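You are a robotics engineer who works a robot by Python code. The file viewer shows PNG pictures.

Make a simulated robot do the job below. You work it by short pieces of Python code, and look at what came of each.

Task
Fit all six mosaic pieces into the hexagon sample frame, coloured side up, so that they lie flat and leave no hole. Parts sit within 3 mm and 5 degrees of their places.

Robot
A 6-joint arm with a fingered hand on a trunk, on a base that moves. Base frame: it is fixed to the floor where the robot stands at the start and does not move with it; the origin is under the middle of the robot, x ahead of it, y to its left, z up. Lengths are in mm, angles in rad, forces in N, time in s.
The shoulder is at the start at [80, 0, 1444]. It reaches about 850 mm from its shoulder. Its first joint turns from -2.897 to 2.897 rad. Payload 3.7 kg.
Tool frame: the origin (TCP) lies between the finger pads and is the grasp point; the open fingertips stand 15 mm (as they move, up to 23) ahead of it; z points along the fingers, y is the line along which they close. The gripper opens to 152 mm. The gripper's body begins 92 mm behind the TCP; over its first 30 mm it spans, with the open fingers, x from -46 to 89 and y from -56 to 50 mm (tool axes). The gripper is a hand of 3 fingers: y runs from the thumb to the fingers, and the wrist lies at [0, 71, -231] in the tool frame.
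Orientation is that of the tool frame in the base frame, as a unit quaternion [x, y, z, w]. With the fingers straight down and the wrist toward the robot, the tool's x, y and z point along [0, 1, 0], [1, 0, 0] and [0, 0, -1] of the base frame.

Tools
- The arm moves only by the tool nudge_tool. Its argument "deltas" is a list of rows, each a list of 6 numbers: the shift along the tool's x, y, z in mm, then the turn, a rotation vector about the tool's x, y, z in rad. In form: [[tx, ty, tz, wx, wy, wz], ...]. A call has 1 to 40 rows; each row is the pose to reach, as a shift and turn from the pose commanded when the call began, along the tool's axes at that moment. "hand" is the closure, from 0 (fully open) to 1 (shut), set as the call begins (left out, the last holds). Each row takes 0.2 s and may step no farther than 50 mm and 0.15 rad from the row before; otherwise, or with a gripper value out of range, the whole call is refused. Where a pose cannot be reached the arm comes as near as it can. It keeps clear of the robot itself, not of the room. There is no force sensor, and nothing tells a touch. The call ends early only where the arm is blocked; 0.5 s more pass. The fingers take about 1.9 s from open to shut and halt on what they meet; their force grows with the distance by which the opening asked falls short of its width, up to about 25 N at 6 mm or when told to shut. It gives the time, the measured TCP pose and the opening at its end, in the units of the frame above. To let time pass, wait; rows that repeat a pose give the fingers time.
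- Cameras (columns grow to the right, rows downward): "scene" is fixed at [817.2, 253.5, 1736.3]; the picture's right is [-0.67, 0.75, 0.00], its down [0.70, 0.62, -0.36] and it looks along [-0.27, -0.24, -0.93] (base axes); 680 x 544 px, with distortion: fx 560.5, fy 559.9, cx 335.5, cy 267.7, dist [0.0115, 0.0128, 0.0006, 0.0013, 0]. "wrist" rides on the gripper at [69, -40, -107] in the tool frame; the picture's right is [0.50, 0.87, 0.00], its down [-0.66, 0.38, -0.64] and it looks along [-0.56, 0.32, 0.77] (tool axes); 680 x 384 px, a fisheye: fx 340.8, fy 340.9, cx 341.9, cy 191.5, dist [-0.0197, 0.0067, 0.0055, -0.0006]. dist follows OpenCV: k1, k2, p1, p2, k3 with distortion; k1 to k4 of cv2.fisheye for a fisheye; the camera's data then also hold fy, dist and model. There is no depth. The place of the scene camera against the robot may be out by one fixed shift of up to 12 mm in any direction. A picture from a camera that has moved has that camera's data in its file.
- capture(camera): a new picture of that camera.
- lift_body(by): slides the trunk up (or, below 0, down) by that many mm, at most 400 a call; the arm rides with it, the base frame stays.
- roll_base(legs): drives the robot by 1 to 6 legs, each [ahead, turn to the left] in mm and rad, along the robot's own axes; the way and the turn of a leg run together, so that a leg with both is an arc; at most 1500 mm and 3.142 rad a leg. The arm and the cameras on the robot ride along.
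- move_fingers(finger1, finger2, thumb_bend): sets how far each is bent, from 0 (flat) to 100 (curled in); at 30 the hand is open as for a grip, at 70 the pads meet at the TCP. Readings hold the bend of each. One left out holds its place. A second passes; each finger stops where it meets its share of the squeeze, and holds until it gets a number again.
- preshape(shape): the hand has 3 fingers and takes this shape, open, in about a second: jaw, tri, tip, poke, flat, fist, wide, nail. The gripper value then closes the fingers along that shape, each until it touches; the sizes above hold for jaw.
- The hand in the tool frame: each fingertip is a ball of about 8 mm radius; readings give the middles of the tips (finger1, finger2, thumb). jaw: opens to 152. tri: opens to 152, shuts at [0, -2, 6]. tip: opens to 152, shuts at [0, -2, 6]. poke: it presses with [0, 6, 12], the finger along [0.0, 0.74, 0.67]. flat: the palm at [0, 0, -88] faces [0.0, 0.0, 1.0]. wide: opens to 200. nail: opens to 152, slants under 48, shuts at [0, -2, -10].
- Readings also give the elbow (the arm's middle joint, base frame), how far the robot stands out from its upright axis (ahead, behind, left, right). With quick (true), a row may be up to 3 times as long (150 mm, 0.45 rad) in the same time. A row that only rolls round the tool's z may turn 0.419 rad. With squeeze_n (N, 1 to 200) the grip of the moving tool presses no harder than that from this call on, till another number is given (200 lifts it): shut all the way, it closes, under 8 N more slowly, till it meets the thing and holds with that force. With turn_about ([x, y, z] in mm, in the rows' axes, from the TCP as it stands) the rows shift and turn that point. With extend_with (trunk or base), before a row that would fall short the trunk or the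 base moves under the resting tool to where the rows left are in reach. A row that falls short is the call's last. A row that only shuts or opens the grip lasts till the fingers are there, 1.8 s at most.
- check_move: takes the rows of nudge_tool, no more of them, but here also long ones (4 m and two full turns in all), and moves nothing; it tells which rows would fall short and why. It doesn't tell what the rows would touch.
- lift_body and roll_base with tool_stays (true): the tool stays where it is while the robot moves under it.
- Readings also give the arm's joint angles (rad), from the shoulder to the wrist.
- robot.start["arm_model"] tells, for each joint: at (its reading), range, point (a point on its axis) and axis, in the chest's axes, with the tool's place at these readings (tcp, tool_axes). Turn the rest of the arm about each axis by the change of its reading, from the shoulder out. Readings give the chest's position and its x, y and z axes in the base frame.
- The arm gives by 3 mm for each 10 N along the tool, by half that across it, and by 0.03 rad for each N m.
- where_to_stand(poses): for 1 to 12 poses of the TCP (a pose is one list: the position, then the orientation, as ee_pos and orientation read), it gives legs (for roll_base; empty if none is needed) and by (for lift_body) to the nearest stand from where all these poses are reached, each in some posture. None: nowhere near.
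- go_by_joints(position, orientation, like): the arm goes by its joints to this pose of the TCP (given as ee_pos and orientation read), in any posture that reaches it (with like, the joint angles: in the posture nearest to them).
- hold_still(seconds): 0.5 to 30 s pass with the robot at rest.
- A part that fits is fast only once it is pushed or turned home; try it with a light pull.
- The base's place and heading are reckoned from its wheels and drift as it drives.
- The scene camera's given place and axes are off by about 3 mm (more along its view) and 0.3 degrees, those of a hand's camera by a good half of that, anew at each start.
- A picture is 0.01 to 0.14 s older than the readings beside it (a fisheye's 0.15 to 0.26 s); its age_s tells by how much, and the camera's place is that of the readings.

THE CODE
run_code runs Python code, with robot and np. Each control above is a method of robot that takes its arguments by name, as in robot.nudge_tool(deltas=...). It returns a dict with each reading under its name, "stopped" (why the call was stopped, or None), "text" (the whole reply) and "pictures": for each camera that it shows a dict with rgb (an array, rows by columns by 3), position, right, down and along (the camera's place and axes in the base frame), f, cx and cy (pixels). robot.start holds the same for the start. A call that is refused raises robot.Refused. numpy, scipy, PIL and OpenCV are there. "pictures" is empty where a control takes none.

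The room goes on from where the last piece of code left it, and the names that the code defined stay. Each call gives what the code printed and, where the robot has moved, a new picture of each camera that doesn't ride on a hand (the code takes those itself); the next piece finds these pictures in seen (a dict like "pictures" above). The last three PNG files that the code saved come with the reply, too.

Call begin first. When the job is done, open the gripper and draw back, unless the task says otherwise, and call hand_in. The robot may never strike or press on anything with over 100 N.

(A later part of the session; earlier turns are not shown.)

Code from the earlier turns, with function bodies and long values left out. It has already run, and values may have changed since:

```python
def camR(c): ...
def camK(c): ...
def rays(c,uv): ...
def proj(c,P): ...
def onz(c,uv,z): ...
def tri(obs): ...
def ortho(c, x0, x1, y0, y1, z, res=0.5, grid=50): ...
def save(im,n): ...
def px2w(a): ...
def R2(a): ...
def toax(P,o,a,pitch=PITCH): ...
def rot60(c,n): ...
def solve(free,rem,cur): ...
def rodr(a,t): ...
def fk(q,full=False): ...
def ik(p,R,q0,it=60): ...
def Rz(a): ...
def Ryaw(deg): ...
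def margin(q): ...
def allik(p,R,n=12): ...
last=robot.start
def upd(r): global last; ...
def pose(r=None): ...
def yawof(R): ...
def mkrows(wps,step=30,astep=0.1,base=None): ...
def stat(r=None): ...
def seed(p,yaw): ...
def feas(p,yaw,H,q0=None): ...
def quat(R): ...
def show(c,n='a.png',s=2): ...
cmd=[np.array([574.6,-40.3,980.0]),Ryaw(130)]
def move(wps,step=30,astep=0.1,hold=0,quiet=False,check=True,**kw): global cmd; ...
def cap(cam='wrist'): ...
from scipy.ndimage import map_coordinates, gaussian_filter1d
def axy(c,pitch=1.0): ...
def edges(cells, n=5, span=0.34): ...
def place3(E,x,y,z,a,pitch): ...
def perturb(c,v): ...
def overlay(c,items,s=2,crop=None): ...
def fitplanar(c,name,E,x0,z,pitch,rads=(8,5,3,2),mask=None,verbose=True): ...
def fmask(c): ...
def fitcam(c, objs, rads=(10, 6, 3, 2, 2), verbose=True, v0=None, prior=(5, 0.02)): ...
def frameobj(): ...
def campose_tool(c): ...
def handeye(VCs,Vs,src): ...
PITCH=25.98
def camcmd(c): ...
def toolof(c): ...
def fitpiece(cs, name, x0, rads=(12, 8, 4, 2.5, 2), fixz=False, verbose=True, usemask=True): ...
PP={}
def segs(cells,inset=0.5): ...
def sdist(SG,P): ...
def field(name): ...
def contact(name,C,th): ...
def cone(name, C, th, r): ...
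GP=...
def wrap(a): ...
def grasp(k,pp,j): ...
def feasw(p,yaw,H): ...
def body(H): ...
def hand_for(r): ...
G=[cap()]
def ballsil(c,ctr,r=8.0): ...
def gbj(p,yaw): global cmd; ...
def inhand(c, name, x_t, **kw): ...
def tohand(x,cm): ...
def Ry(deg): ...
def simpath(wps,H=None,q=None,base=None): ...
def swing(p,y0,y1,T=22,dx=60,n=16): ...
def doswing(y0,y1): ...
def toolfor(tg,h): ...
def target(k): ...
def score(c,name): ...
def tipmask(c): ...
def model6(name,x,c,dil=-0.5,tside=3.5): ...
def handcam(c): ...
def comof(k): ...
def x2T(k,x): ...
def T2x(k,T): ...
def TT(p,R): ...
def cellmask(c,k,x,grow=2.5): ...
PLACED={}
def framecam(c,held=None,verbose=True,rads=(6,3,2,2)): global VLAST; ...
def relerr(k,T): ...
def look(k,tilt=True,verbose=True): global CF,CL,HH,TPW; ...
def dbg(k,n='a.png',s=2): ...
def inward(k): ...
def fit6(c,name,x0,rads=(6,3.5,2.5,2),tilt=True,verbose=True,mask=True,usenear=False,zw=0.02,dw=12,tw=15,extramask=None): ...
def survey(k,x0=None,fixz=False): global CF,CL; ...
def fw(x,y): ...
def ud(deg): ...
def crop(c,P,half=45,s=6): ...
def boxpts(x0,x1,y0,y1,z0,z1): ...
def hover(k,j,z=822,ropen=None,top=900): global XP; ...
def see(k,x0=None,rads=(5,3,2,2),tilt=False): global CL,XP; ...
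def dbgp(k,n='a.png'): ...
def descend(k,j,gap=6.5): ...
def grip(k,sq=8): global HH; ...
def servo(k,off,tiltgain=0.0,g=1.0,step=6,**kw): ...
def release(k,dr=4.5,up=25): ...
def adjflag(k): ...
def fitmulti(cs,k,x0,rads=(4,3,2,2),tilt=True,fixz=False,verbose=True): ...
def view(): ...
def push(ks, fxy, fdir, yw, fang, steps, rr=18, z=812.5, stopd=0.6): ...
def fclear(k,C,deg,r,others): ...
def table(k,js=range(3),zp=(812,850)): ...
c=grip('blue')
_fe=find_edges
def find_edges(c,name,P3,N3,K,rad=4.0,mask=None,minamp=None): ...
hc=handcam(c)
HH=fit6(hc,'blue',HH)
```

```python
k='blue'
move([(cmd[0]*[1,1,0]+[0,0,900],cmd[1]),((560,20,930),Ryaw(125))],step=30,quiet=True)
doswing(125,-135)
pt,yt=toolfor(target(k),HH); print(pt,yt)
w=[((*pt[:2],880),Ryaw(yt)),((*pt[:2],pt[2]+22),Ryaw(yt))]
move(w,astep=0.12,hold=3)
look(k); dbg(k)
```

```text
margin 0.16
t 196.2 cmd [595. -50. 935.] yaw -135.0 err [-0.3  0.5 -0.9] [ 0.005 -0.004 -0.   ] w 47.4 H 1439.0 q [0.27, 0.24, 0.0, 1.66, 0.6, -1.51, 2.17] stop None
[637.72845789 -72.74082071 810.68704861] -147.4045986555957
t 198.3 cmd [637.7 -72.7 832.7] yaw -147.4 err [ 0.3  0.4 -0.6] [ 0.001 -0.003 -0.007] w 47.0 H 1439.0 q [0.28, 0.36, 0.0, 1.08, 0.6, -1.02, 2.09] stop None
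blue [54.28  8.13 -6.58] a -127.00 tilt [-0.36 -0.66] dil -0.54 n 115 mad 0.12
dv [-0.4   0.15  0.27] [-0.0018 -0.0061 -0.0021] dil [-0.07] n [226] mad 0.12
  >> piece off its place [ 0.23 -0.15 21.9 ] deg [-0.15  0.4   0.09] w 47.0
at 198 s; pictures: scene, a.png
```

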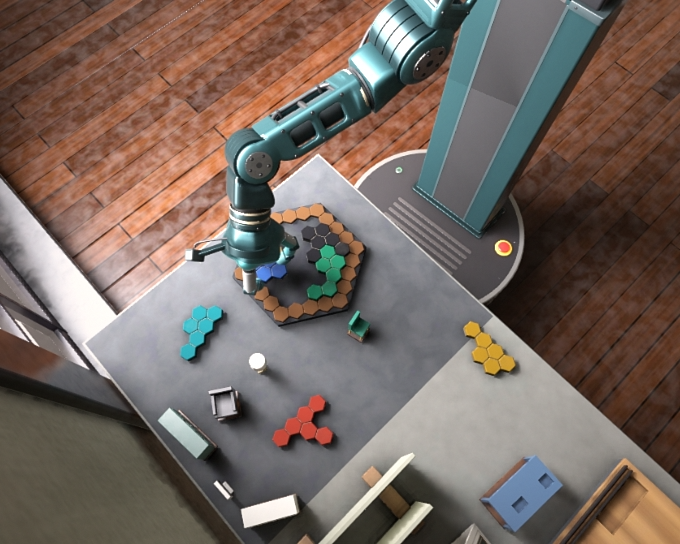

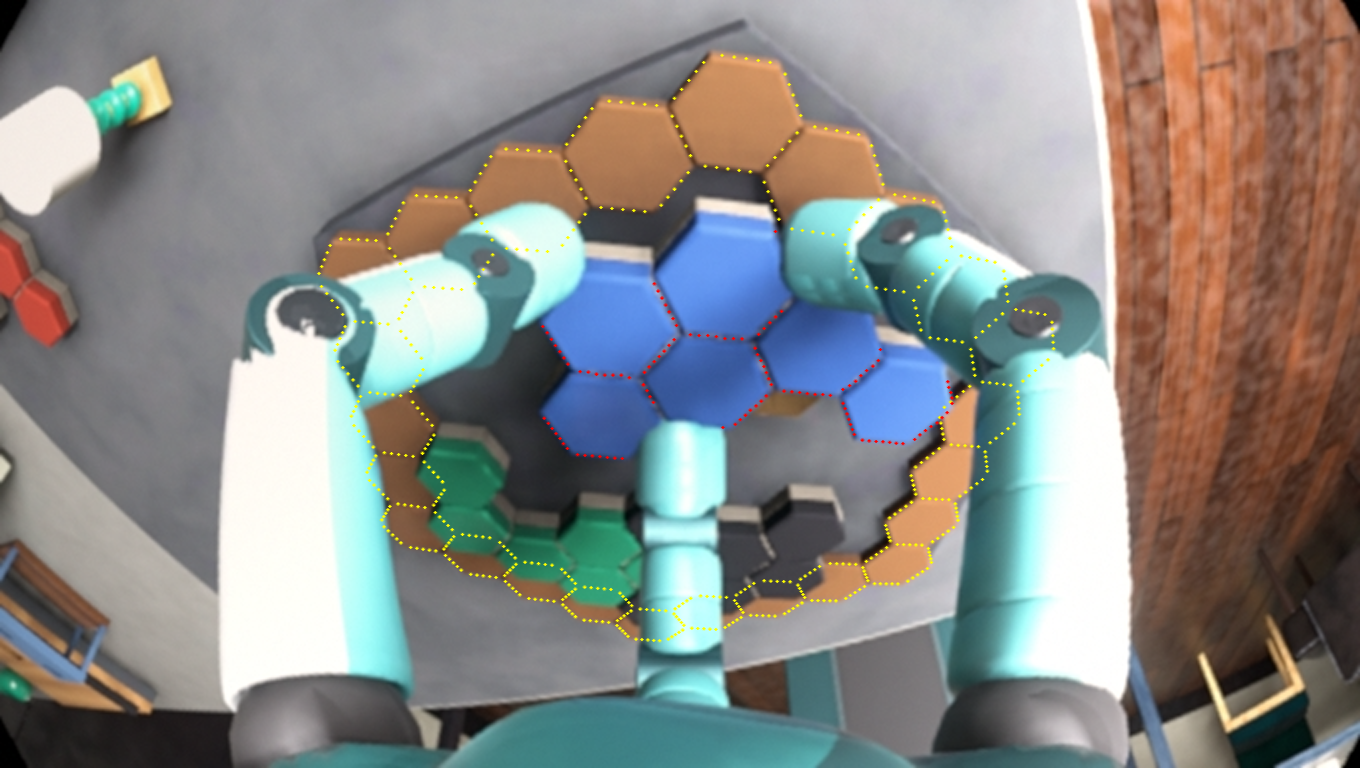

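```python
def lower(k,o2,zs,tol=0.6,g=0.5):
    for i,z in enumerate(zs):
        servo(k,np.r_[o2,z],g=g,step=3,tiltgain=0.5 if i==0 else 0); e,w=look(k,verbose=False)
        for t in range(3):
            if np.linalg.norm(e[:2]-o2)<tol and abs(w[2])<0.55: break
            if e[2]>z+1.6: break
            servo(k,np.r_[o2,e[2]],g=0.45,step=3,quiet=True); e,w=look(k,verbose=False)
        if e[2]>z+1.6: print('held up'); return False
    return True
ok=lower(k,np.zeros(2),(15,9.5,5.5,3.6)); dbg(k)
```

```text
t 199.8 cmd [637.6 -72.7 825.8] yaw -147.5 err [-0.1  0.5  0.2] [-0.001  0.001 -0.006] w 46.9 H 1439.0 q [0.28, 0.37, 0.0, 1.04, 0.61, -0.99, 2.07] stop None
  >> piece off its place [ 0.36 -0.18 15.73] deg [-0.08  0.41  0.08] w 46.9
t 201.3 cmd [637.4 -72.6 819.6] yaw -147.5 err [ 0.2 -2.  -0.5] [-0.001  0.001 -0.005] w 47.5 H 1439.0 q [0.28, 0.38, 0.0, 1.0, 0.62, -0.96, 2.05] stop None
  >> piece off its place [ 0.43 -0.26  9.22] deg [0.29 1.07 0.08] w 47.5
t 202.6 cmd [637.2 -72.5 815.9] yaw -147.5 err [-0.   0.4  1. ] [ 0.     0.003 -0.005] w 47.8 H 1439.0 q [0.27, 0.38, 0.0, 0.98, 0.63, -0.95, 2.04] stop None
  >> piece off its place [-0.43  0.41  5.74] deg [0.16 1.04 0.14] w 47.8
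t 203.7 cmd [637.4 -72.7 813.8] yaw -147.6 err [0.4 0.1 1.8] [-0.001  0.001 -0.003] w 47.9 H 1439.0 q [0.27, 0.38, 0.0, 0.97, 0.63, -0.94, 2.03] stop None
  >> piece off its place [ 0.07 -0.02  4.9 ] deg [-0.05  0.88  0.13] w 47.9
at 204 s; pictures: scene, a.png
```

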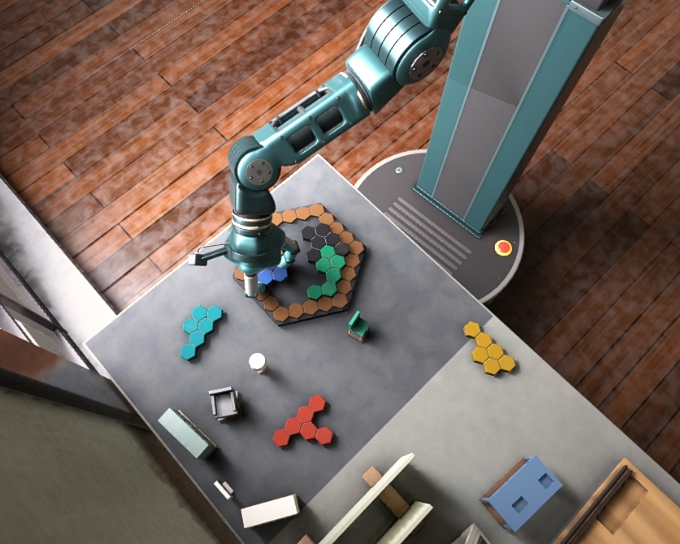

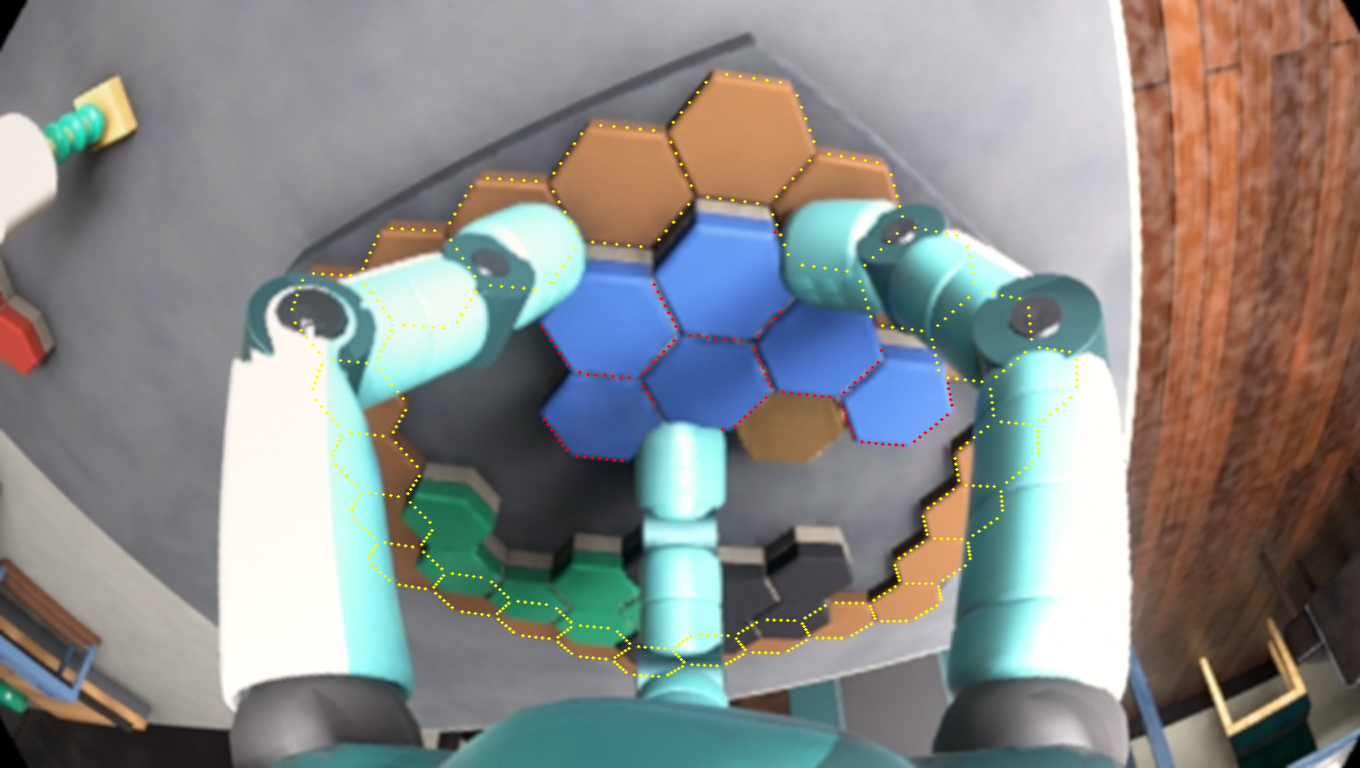

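```python
move([(cmd[0]+[0,0,1.0],cmd[1])],hold=1); look(k,verbose=False)
c=release(k); show(c,'a.png'); show(CL,'b.png')
```

```text
t 204.6 cmd [637.4 -72.7 814.8] yaw -147.6 err [0.4 0.1 0.9] [-0.002  0.002 -0.003] w 47.6 H 1439.0 q [0.27, 0.38, 0.0, 0.97, 0.63, -0.95, 2.04] stop None
  >> piece off its place [ 0.1  -0.08  5.08] deg [0.06 0.92 0.15] w 47.6
t 206.9 cmd [637.4 -72.7 814.8] yaw -147.6 err [-0.  -1.   1.4] [-0.002  0.002 -0.003] w 55.0 H 1439.0 q [0.27, 0.38, 0.0, 0.98, 0.63, -0.95, 2.04] stop None
dv [0.3  0.21 1.84] [-0.0049 -0.0043  0.0014] dil [-0.13] n [196] mad 0.13
blue [ 596.91 -108.28  804.76] a 86.00 tilt [0.13 0.42] dil -0.53 n 133 mad 0.17
  >> blue off its place [0.19 0.48 0.86] deg [0.13 0.42 0.62]
t 208.5 cmd [637.4 -72.7 839.8] yaw -147.6 err [ 0.3 -0.3  0.7] [ 0.     0.003 -0.003] w 56.9 H 1439.0 q [0.28, 0.35, 0.0, 1.12, 0.59, -1.04, 2.12] stop None
dv [0.03 0.6  1.55] [-0.0026 -0.0033  0.0022] dil [-0.11] n [261] mad 0.14
blue [ 596.87 -108.19  804.76] a 85.86 tilt [-0.01  0.52] dil -0.53 n 127 mad 0.14
  >> blue off its place [0.22 0.5  0.86] deg [-0.    0.52  0.48]
at 209 s; pictures: scene, a.png, b.png
```

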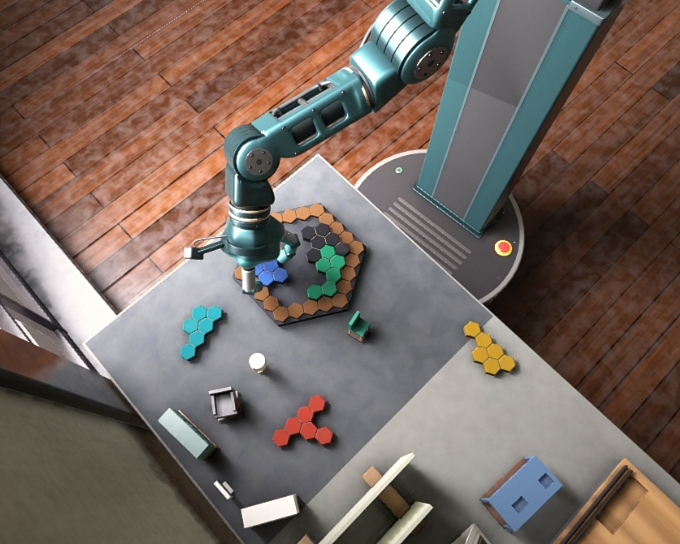

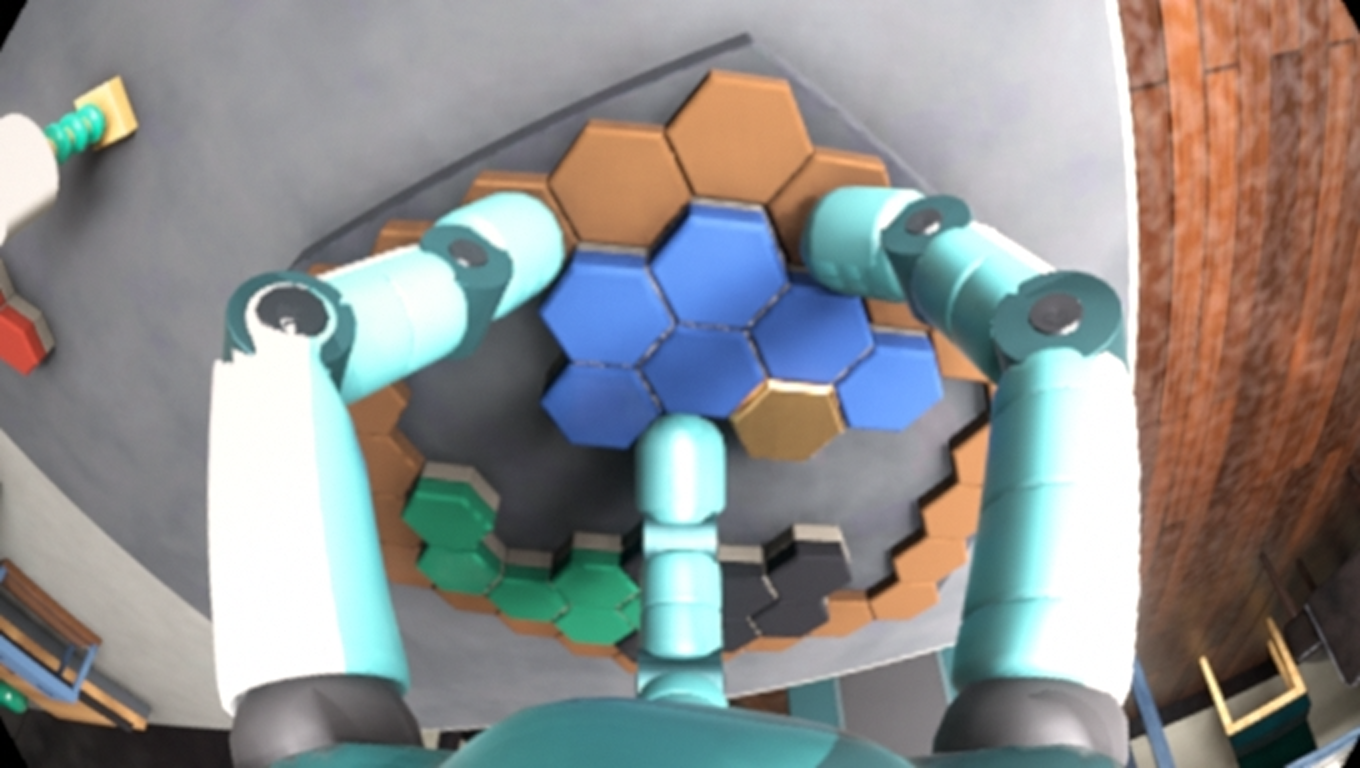

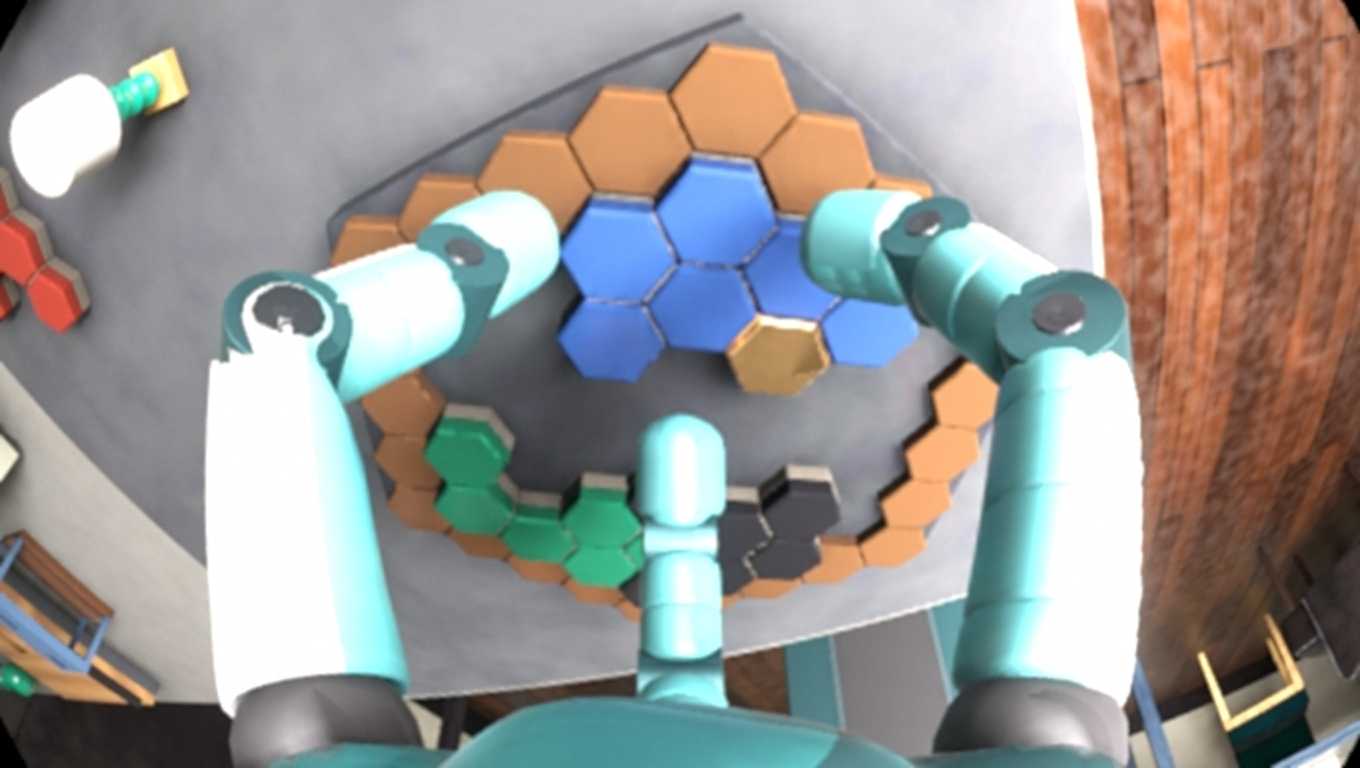

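```python
def framecam(c,held=None,verbose=True,rads=(6,3,2,2)):
    d=camcmd(c); m=fmask(c)|tipmask(c)
    if held: m=m|cellmask(handcam(c),*held)
    for k_,x in PLACED.items(): m=m|cellmask(d,k_,x,1.0)
    d['fm']=m; nm,P3,N3,K=frameobj(); v=P3-d['position']; hv=(v*N3).sum(1)/-v[:,2]
    # side faces that show lit brown would shift the edge: keep near-facing edges only where the side is dark
    L=score(c,'lum'); uv=proj(d,P3-[0,0,2.2]); uv2=proj(d,P3-N3*3)
    lit=map_coordinates(L,uv.T[::-1],order=1,mode='nearest')>0.4*map_coordinates(L,uv2.T[::-1],order=1,mode='nearest')
    s=~((K==0)&(hv<-0.08)&lit)
    return fitcam(d,[(nm,P3[s],N3[s],K[s])],rads=rads,verbose=verbose,prior=(3,0.01))
cf=framecam(CL); vs=[cf]
for k_ in PLACED: fitmulti([cf],k_,PLACED[k_])
move([((630,-30,900),Ryaw(-147)),((700,80,1050),Ryaw(-150))],step=35,quiet=True)
body(1255)
```

```text
dv [0.19 0.53 1.44] [-0.0024 -0.0027  0.0022] dil [-0.13] n [224] mad 0.12
  >> green off [ 0.34 -0.24  0.3 ] deg [ 0.13 -0.04  0.02] n [90] mad 0.07
  >> black off [-0.21  0.13  0.65] deg [ 0.1  -0.59 -0.18] n [48] mad 0.05
  >> blue off [0.3  0.46 0.83] deg [0.03 0.6  0.48] n [127] mad 0.13
H [104.6, 0.6, 1256.8] err [0.5 1.4 1.2] None
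at 215 s; pictures: scene
```

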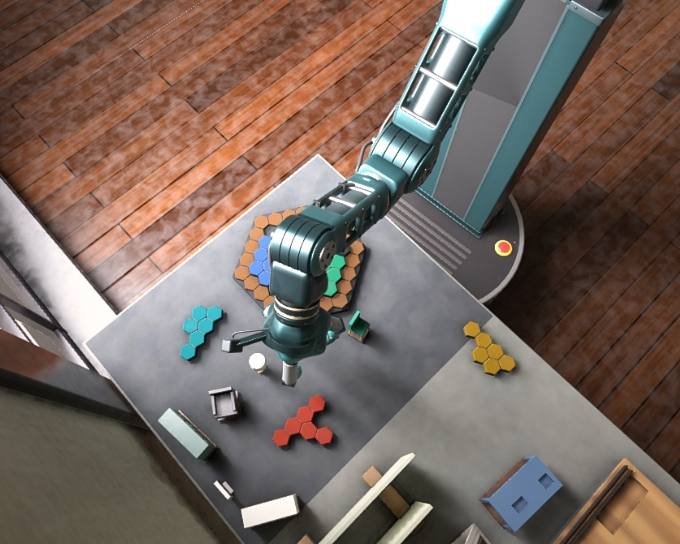

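```python
k='red'
move([((700,90,905),Ryaw(-150))],quiet=True)
hover(k,0,ropen=28); dbgp(k,'a.png')
pg,yg=grasp(k,XP,0); move([((*pg,XP[2]+21),Ryaw(yg))],step=6,hold=2); see(k); dbgp(k,'b.png'); print(grasp(k,XP,0),last['fingertips'])
```

```text
t 218.2 cmd [782.  154.9 822. ] yaw -154.7 err [1.  0.8 1.5] [ 0.001 -0.006  0.002] w 40.1 H 1256.8 q [-0.23, 0.87, 0.0, 0.79, 0.17, -0.98, 2.88] stop None
red [772.24 192.41 789.74] a -5.07 tilt [0. 0.] dil -0.51 n 147 mad 0.15
   TCP over fit plane 32.26
t 219.3 cmd [781.9 153.9 810.7] yaw -155.1 err [0.  0.9 0.6] [ 0.001 -0.006 -0.   ] w 40.1 H 1256.8 q [-0.23, 0.87, 0.0, 0.75, 0.17, -0.94, 2.88] stop None
red [772.54 192.17 789.77] a -4.92 tilt [0. 0.] dil -0.54 n 152 mad 0.17
   TCP over fit plane 20.97
(array([782.26607073, 153.69211141]), np.float64(-154.91916279244222)) [[24.3, 14.0, 5.9], [-25.1, 13.9, 6.4], [-0.6, -28.1, 6.0]]
at 219 s; pictures: scene, a.png, b.png
```

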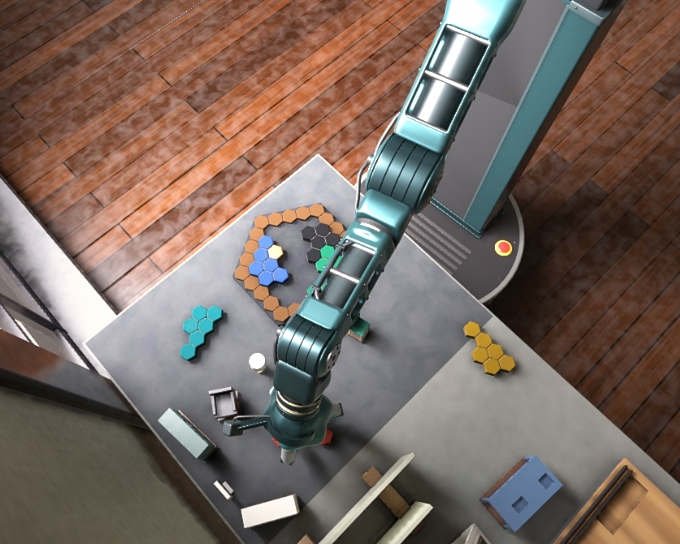

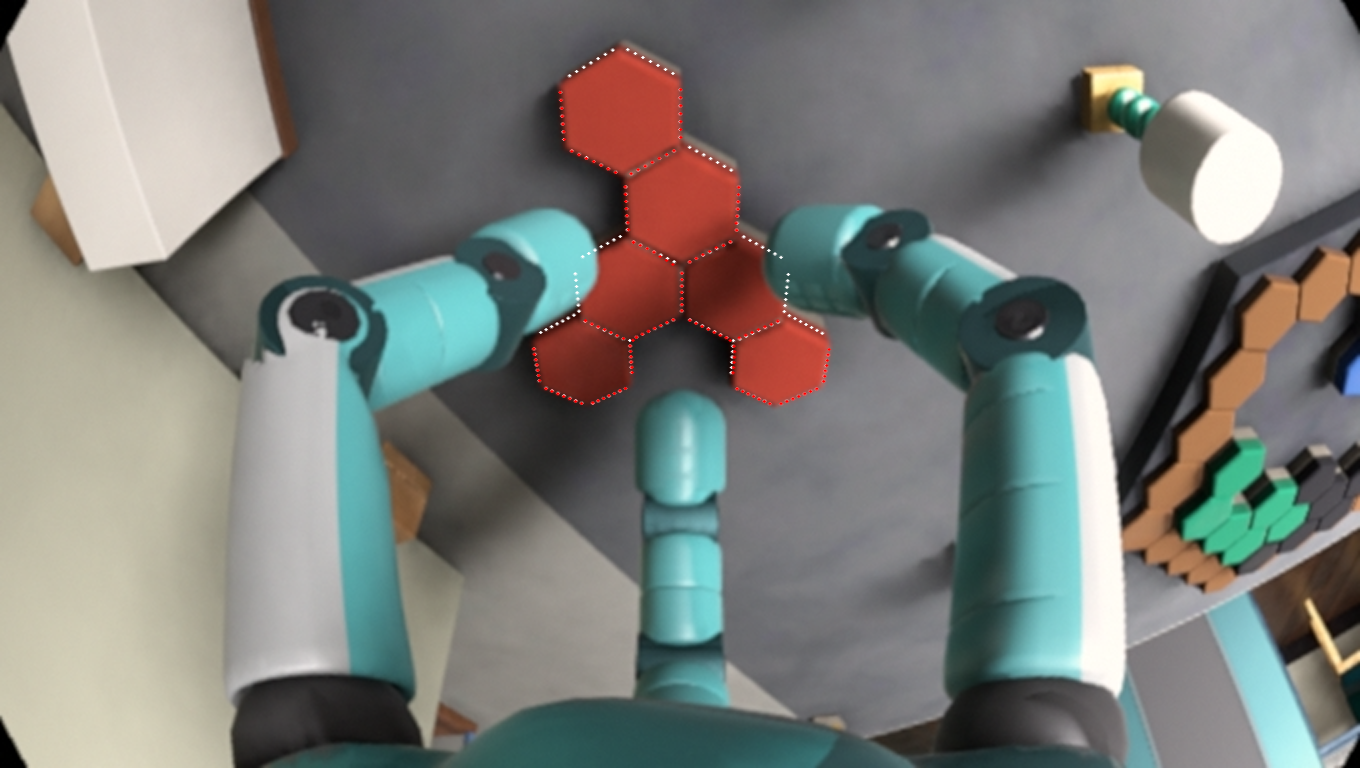

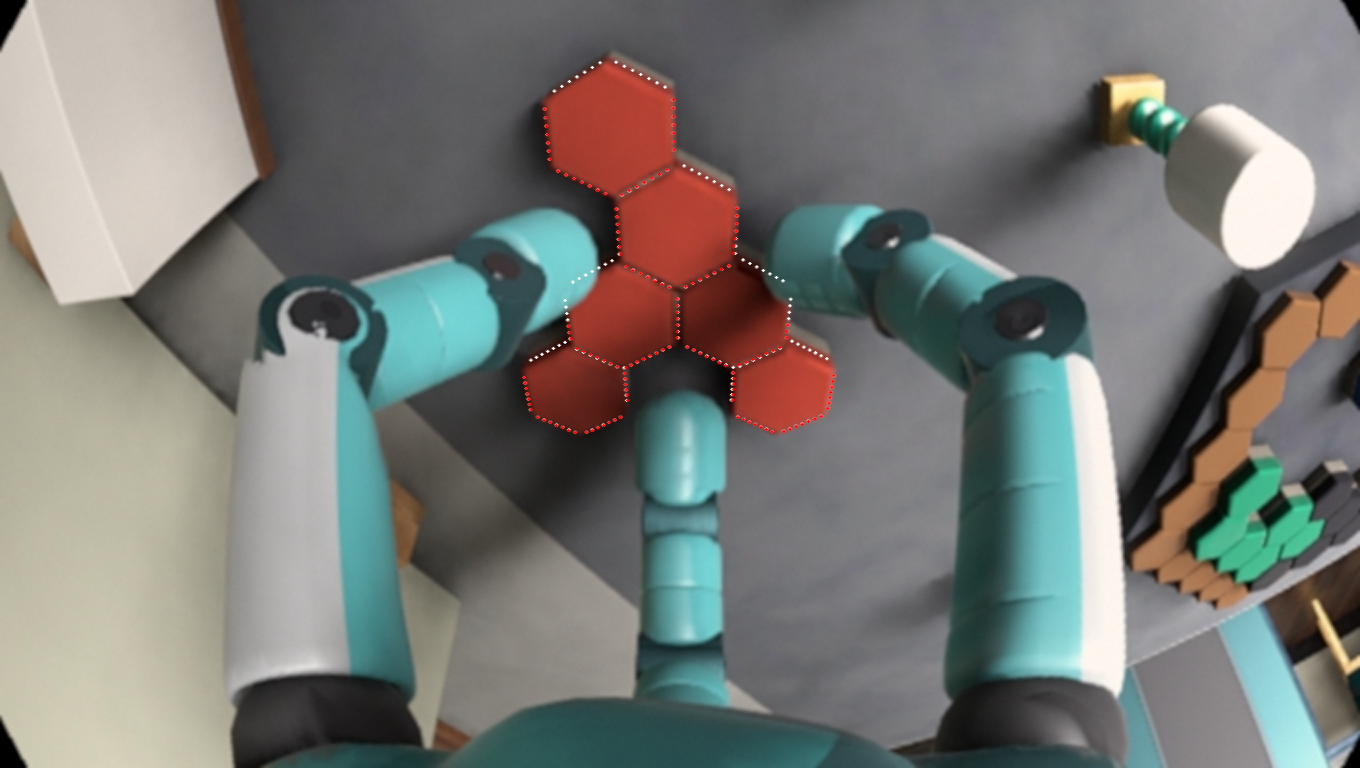

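```python
descend(k,0,7.5)
c=grip(k); show(c,'a.png')
upd(robot.hold_still(seconds=3)); c=cap(); HH=fit6(handcam(c),k,HH)
```

```text
t 220.3 cmd [782.3 153.7 798.8] yaw -154.9 err [0.8 1.1 1.9] [ 0.001 -0.006 -0.003] w 40.1 H 1256.8 q [-0.23, 0.88, 0.0, 0.68, 0.17, -0.88, 2.87] stop None
red [771.8  192.38 789.18] a -4.80 tilt [0. 0.] dil -0.56 n 152 mad 0.22
   TCP over fit plane 9.59
t 221.0 cmd [781.6 153.9 796.7] yaw -154.8 err [ 1.7 -0.4  0.2] [ 0.001 -0.006 -0.005] w 40.1 H 1256.8 q [-0.23, 0.88, 0.0, 0.67, 0.18, -0.87, 2.87] stop None
red [771.68 192.42 789.97] a -4.67 tilt [0. 0.] dil -0.55 n 144 mad 0.21
   TCP over fit plane 6.71
t 223.0 cmd [781.6 153.9 796.7] yaw -154.8 err [ 1.7 -0.4  0. ] [ 0.001 -0.006 -0.005] w 28.8 H 1256.8 q [-0.23, 0.88, 0.0, 0.67, 0.18, -0.87, 2.87] stop None
[[19.2, 10.5, 7.0], [-18.2, 11.7, 6.2], [-0.3, -22.3, 6.2]]
red [ -6.94 -39.06  -6.9 ] a 150.00 tilt [-0.13 -0.39] dil -0.50 n 114 mad 0.12
t 224.1 cmd [781.6 153.9 808.7] yaw -154.8 err [ 0.7 -0.   0.8] [ 0.001 -0.006 -0.005] w 28.8 H 1256.8 q [-0.23, 0.87, 0.0, 0.74, 0.17, -0.93, 2.88] stop None
[[19.2, 10.5, 7.0], [-18.2, 11.7, 6.2], [-0.3, -22.3, 6.2]]
red [ -7.04 -39.02  -6.87] a 149.95 tilt [ 0.26 -0.48] dil -0.51 n 112 mad 0.12
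red [ -7.05 -39.01  -6.83] a 149.95 tilt [ 0.31 -0.46] dil -0.51 n 113 mad 0.12
at 227 s; pictures: scene, a.png
```

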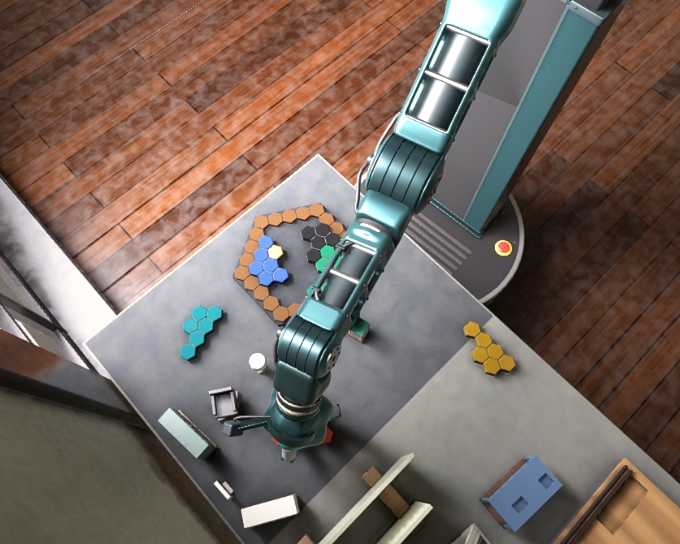

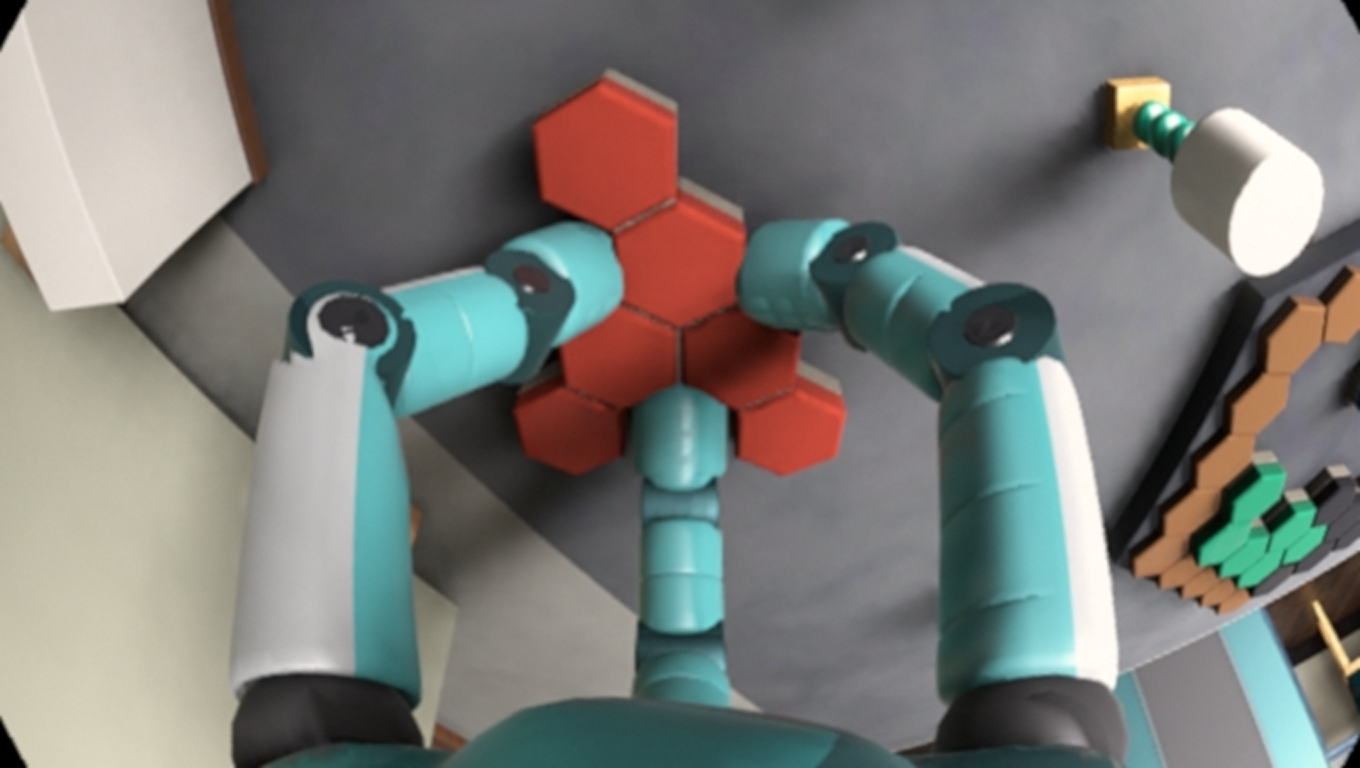

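```python
move([(cmd[0]*[1,1,0]+[0,0,905],cmd[1])],step=20,quiet=True)
by=1455-last['chest position'][2]; upd(robot.lift_body(by=by)); cmd[0]=cmd[0]+[0,0,by]
pt,yt=toolfor(target(k),HH); print(pt,yt)
w=[((620,20,980),Ryaw(-160)),((*pt[:2],900),Ryaw(yt)),((*pt[:2],pt[2]+24),Ryaw(yt))]
print(simpath(w)[0])
move(w,step=35,astep=0.12,hold=3)
look(k); dbg(k)
```

```text
[545.5932881  -91.35803652 810.73015038] 175.42853205944846
[0.07 0.07 0.08 0.09 0.1  0.12 0.14 0.16 0.19 0.17 0.15 0.13 0.12 0.1
 0.09 0.1  0.12 0.14]
t 235.4 cmd [545.6 -91.4 834.7] yaw 175.4 err [-0.6  1.8 -0.8] [ 0.003 -0.    -0.001] w 28.5 H 1452.4 q [0.29, 0.02, 0.0, 1.51, 0.18, -0.85, 2.87] stop None
red [ -7.51 -38.74  -6.81] a 149.85 tilt [0.07 0.03] dil -0.52 n 121 mad 0.24
dv [-0.37  0.82 -0.43] [-0.0015 -0.0059  0.003 ] dil [-0.17] n [210] mad 0.13
  >> piece off its place [ 0.45  0.26 23.27] deg [-0.16 -0.37  0.07] w 28.5
at 235 s; pictures: scene, a.png
```

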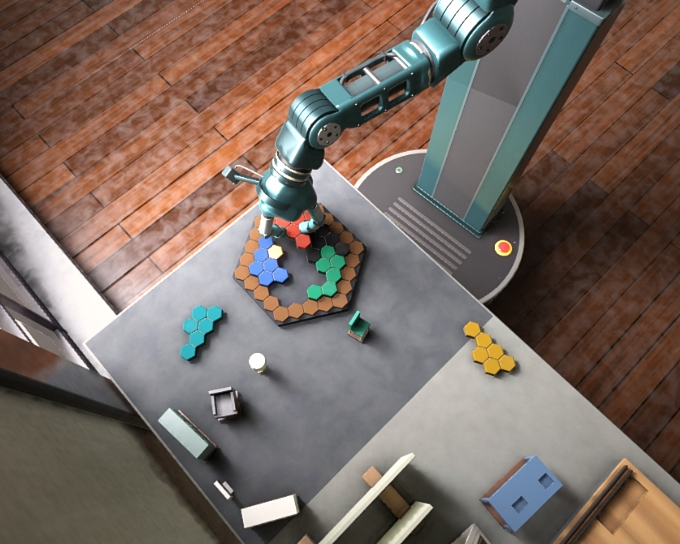

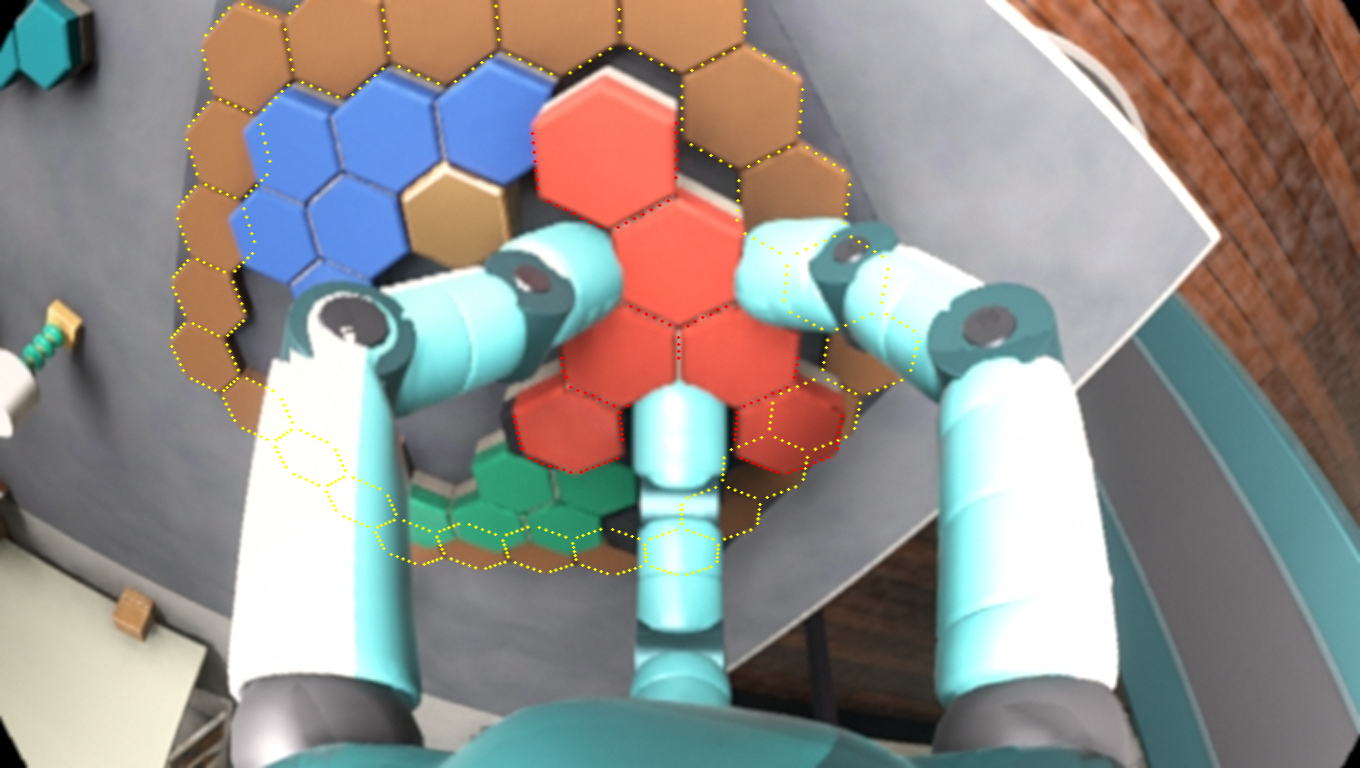

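```python
o2=np.array([0.0,0.2])
ok=lower(k,o2,(17,14.2,13.0),tol=0.4); print(toolof(CF)[0].round(2),HH.round(2)); dbg(k)
```

```text
t 236.9 cmd [545.4 -91.4 828.5] yaw 175.4 err [-0.8  1.7  0.5] [ 0.001 -0.003 -0.   ] w 28.5 H 1452.5 q [0.29, 0.02, 0.0, 1.48, 0.18, -0.83, 2.86] stop None
  >> piece off its place [ 0.63  0.11 17.48] deg [-0.24 -0.21  0.17] w 28.5
  >> piece off its place [ 0.49  0.1  17.38] deg [-0.18 -0.22  0.12] w 28.5
  >> piece off its place [ 0.51  0.14 17.24] deg [-0.19  0.44  0.11] w 27.7
  >> piece off its place [-0.28 -0.55 18.07] deg [-0.56 -0.28  0.11] w 29.2
t 241.5 cmd [544.8 -90.9 824.6] yaw 175.2 err [ 0.1 -0.1  0.2] [ 0.001 -0.006 -0.007] w 28.6 H 1452.5 q [0.29, 0.02, 0.0, 1.47, 0.18, -0.81, 2.87] stop None
  >> piece off its place [-0.3  -0.36 13.92] deg [-0.44 -0.52 -0.45] w 28.6
  >> piece off its place [ 0.45  0.38 13.87] deg [-0.29 -0.5   0.08] w 28.6
  >> piece off its place [-0.37  1.23 13.63] deg [-0.42 -0.44  0.1 ] w 28.6
  >> piece off its place [-0.25  1.11 13.68] deg [-0.38 -0.5   0.06] w 28.6
t 245.9 cmd [545.  -91.7 823.9] yaw 175.2 err [-0.4  0.6  0.2] [ 0.001 -0.003  0.002] w 28.5 H 1452.5 q [0.29, 0.02, 0.0, 1.47, 0.19, -0.81, 2.86] stop None
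  >> piece off its place [-0.26 -0.41 13.3 ] deg [-0.38 -0.47  0.06] w 28.5
  >> piece off its place [ 0.49  0.22 12.84] deg [-0.28 -0.06  0.1 ] w 28.6
  >> piece off its place [ 0.56  0.2  12.79] deg [ 0.24  0.28 -0.32] w 29.3
  >> piece off its place [ 0.57  0.19 12.76] deg [ 0.47  0.3  -0.33] w 29.4
[545.81 -90.94 823.36] [-7.390e+00 -3.881e+01 -6.690e+00  2.620e+00 -1.000e-02 -1.000e-02]
at 249 s; pictures: scene, a.png
```

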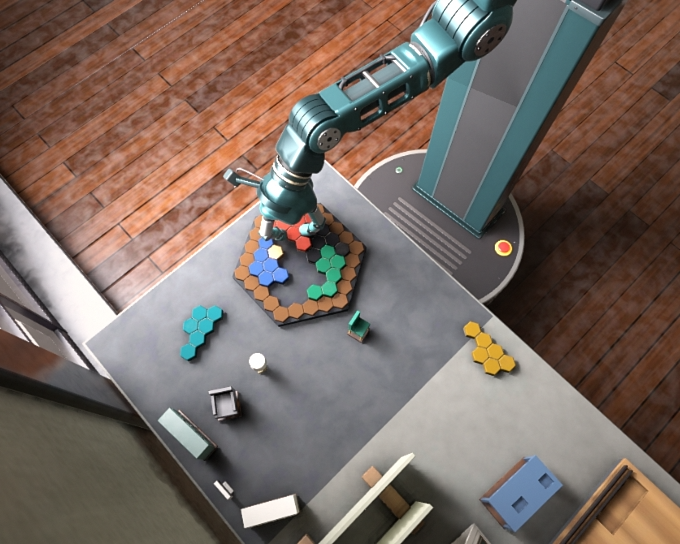

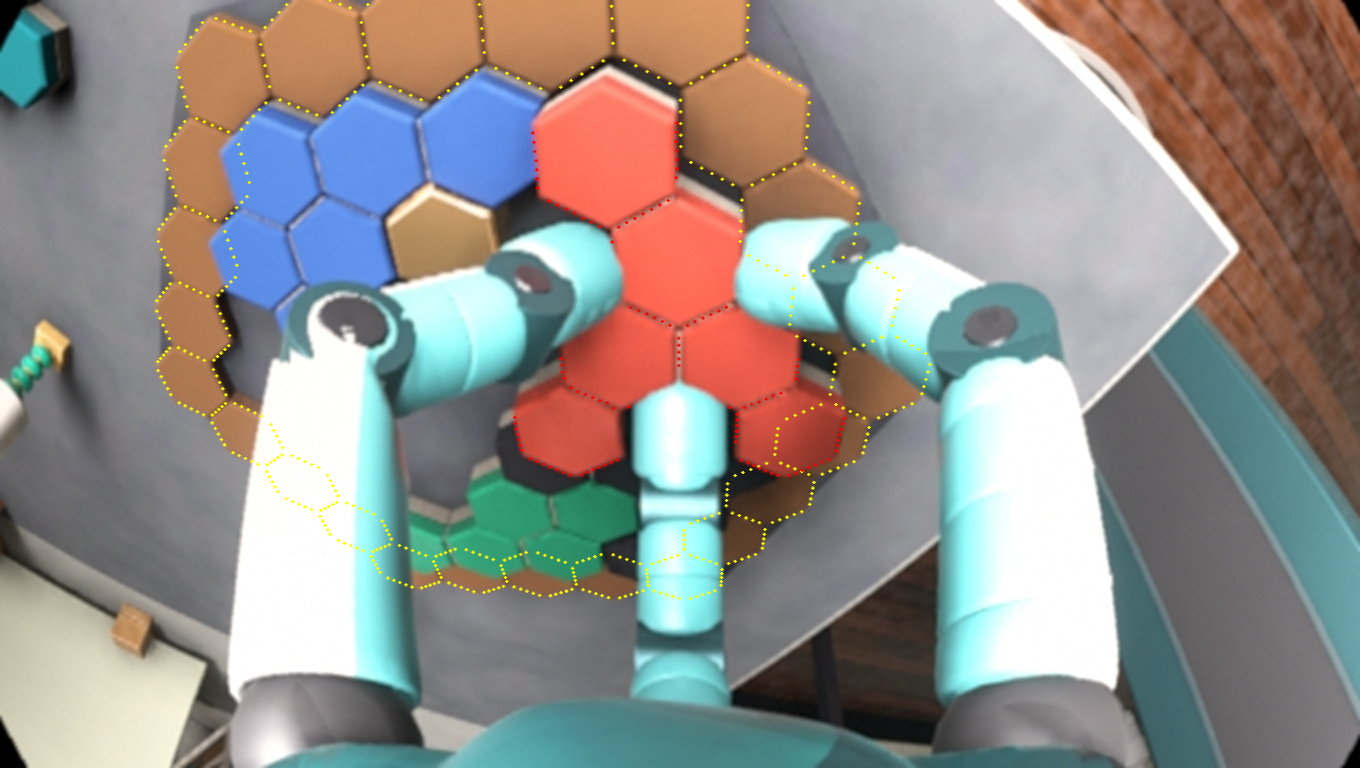

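```python
print(cmd[0])
move([(cmd[0]+[0.15,0,0.9],cmd[1])],hold=2); e,w=look(k,verbose=False)
for t in range(5):
    if np.linalg.norm(e[:2]-[0.1,0.3])<0.45 and abs(w[2])<0.45 and e[2]<14: break
    servo(k,np.r_[0.1,0.3,13.3],g=0.3,step=3,quiet=True); e,w=look(k,verbose=False)
else: raise RuntimeError('not settled')
c=release(k,dr=3.5); show(c,'a.png'); show(CL,'b.png')
```

```text
[544.66403405 -91.39209688 823.90500263]
t 250.3 cmd [544.8 -91.4 824.8] yaw 175.3 err [0.7 1.1 0.7] [-0.    -0.005 -0.007] w 29.4 H 1450.3 q [0.28, 0.03, 0.0, 1.47, 0.18, -0.81, 2.87] stop None
  >> piece off its place [ 0.46 -0.12 13.84] deg [ 0.52  0.39 -0.38] w 29.4
  >> piece off its place [ 0.56 -0.25 13.35] deg [-0.14  0.04  0.13] w 29.0
  >> piece off its place [-0.02  0.51 13.08] deg [-0.17 -0.01  0.1 ] w 29.0
t 254.2 cmd [544.6 -91.1 824.2] yaw 175.4 err [ 0.2  0.3 -0.5] [ 0.001 -0.006 -0.   ] w 36.5 H 1450.3 q [0.29, 0.02, 0.0, 1.47, 0.18, -0.81, 2.86] stop None
dv [0.1  0.96 0.4 ] [-0.0031 -0.0081  0.0039] dil [-0.25] n [226] mad 0.15
red [556.03 -52.24 804.31] a 325.76 tilt [ 0.27 -0.2 ] dil -0.52 n 150 mad 0.11
  >> red off its place [0.52 0.73 0.41] deg [ 0.27 -0.2   0.38]
t 255.7 cmd [544.6 -91.1 849.2] yaw 175.4 err [-0.5  0.2  0.4] [ 0.001 -0.006 -0.   ] w 36.5 H 1450.3 q [0.29, 0.01, 0.0, 1.58, 0.17, -0.91, 2.88] stop None
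dv [-0.51  0.35  0.29] [-0.003  -0.0087  0.0042] dil [-0.15] n [215] mad 0.13
red [556.11 -52.56 804.9 ] a 325.76 tilt [-0.03 -0.41] dil -0.51 n 137 mad 0.11
  >> red off its place [0.61 0.41 1.  ] deg [-0.04 -0.41  0.38]
at 256 s; pictures: scene, a.png, b.png
```

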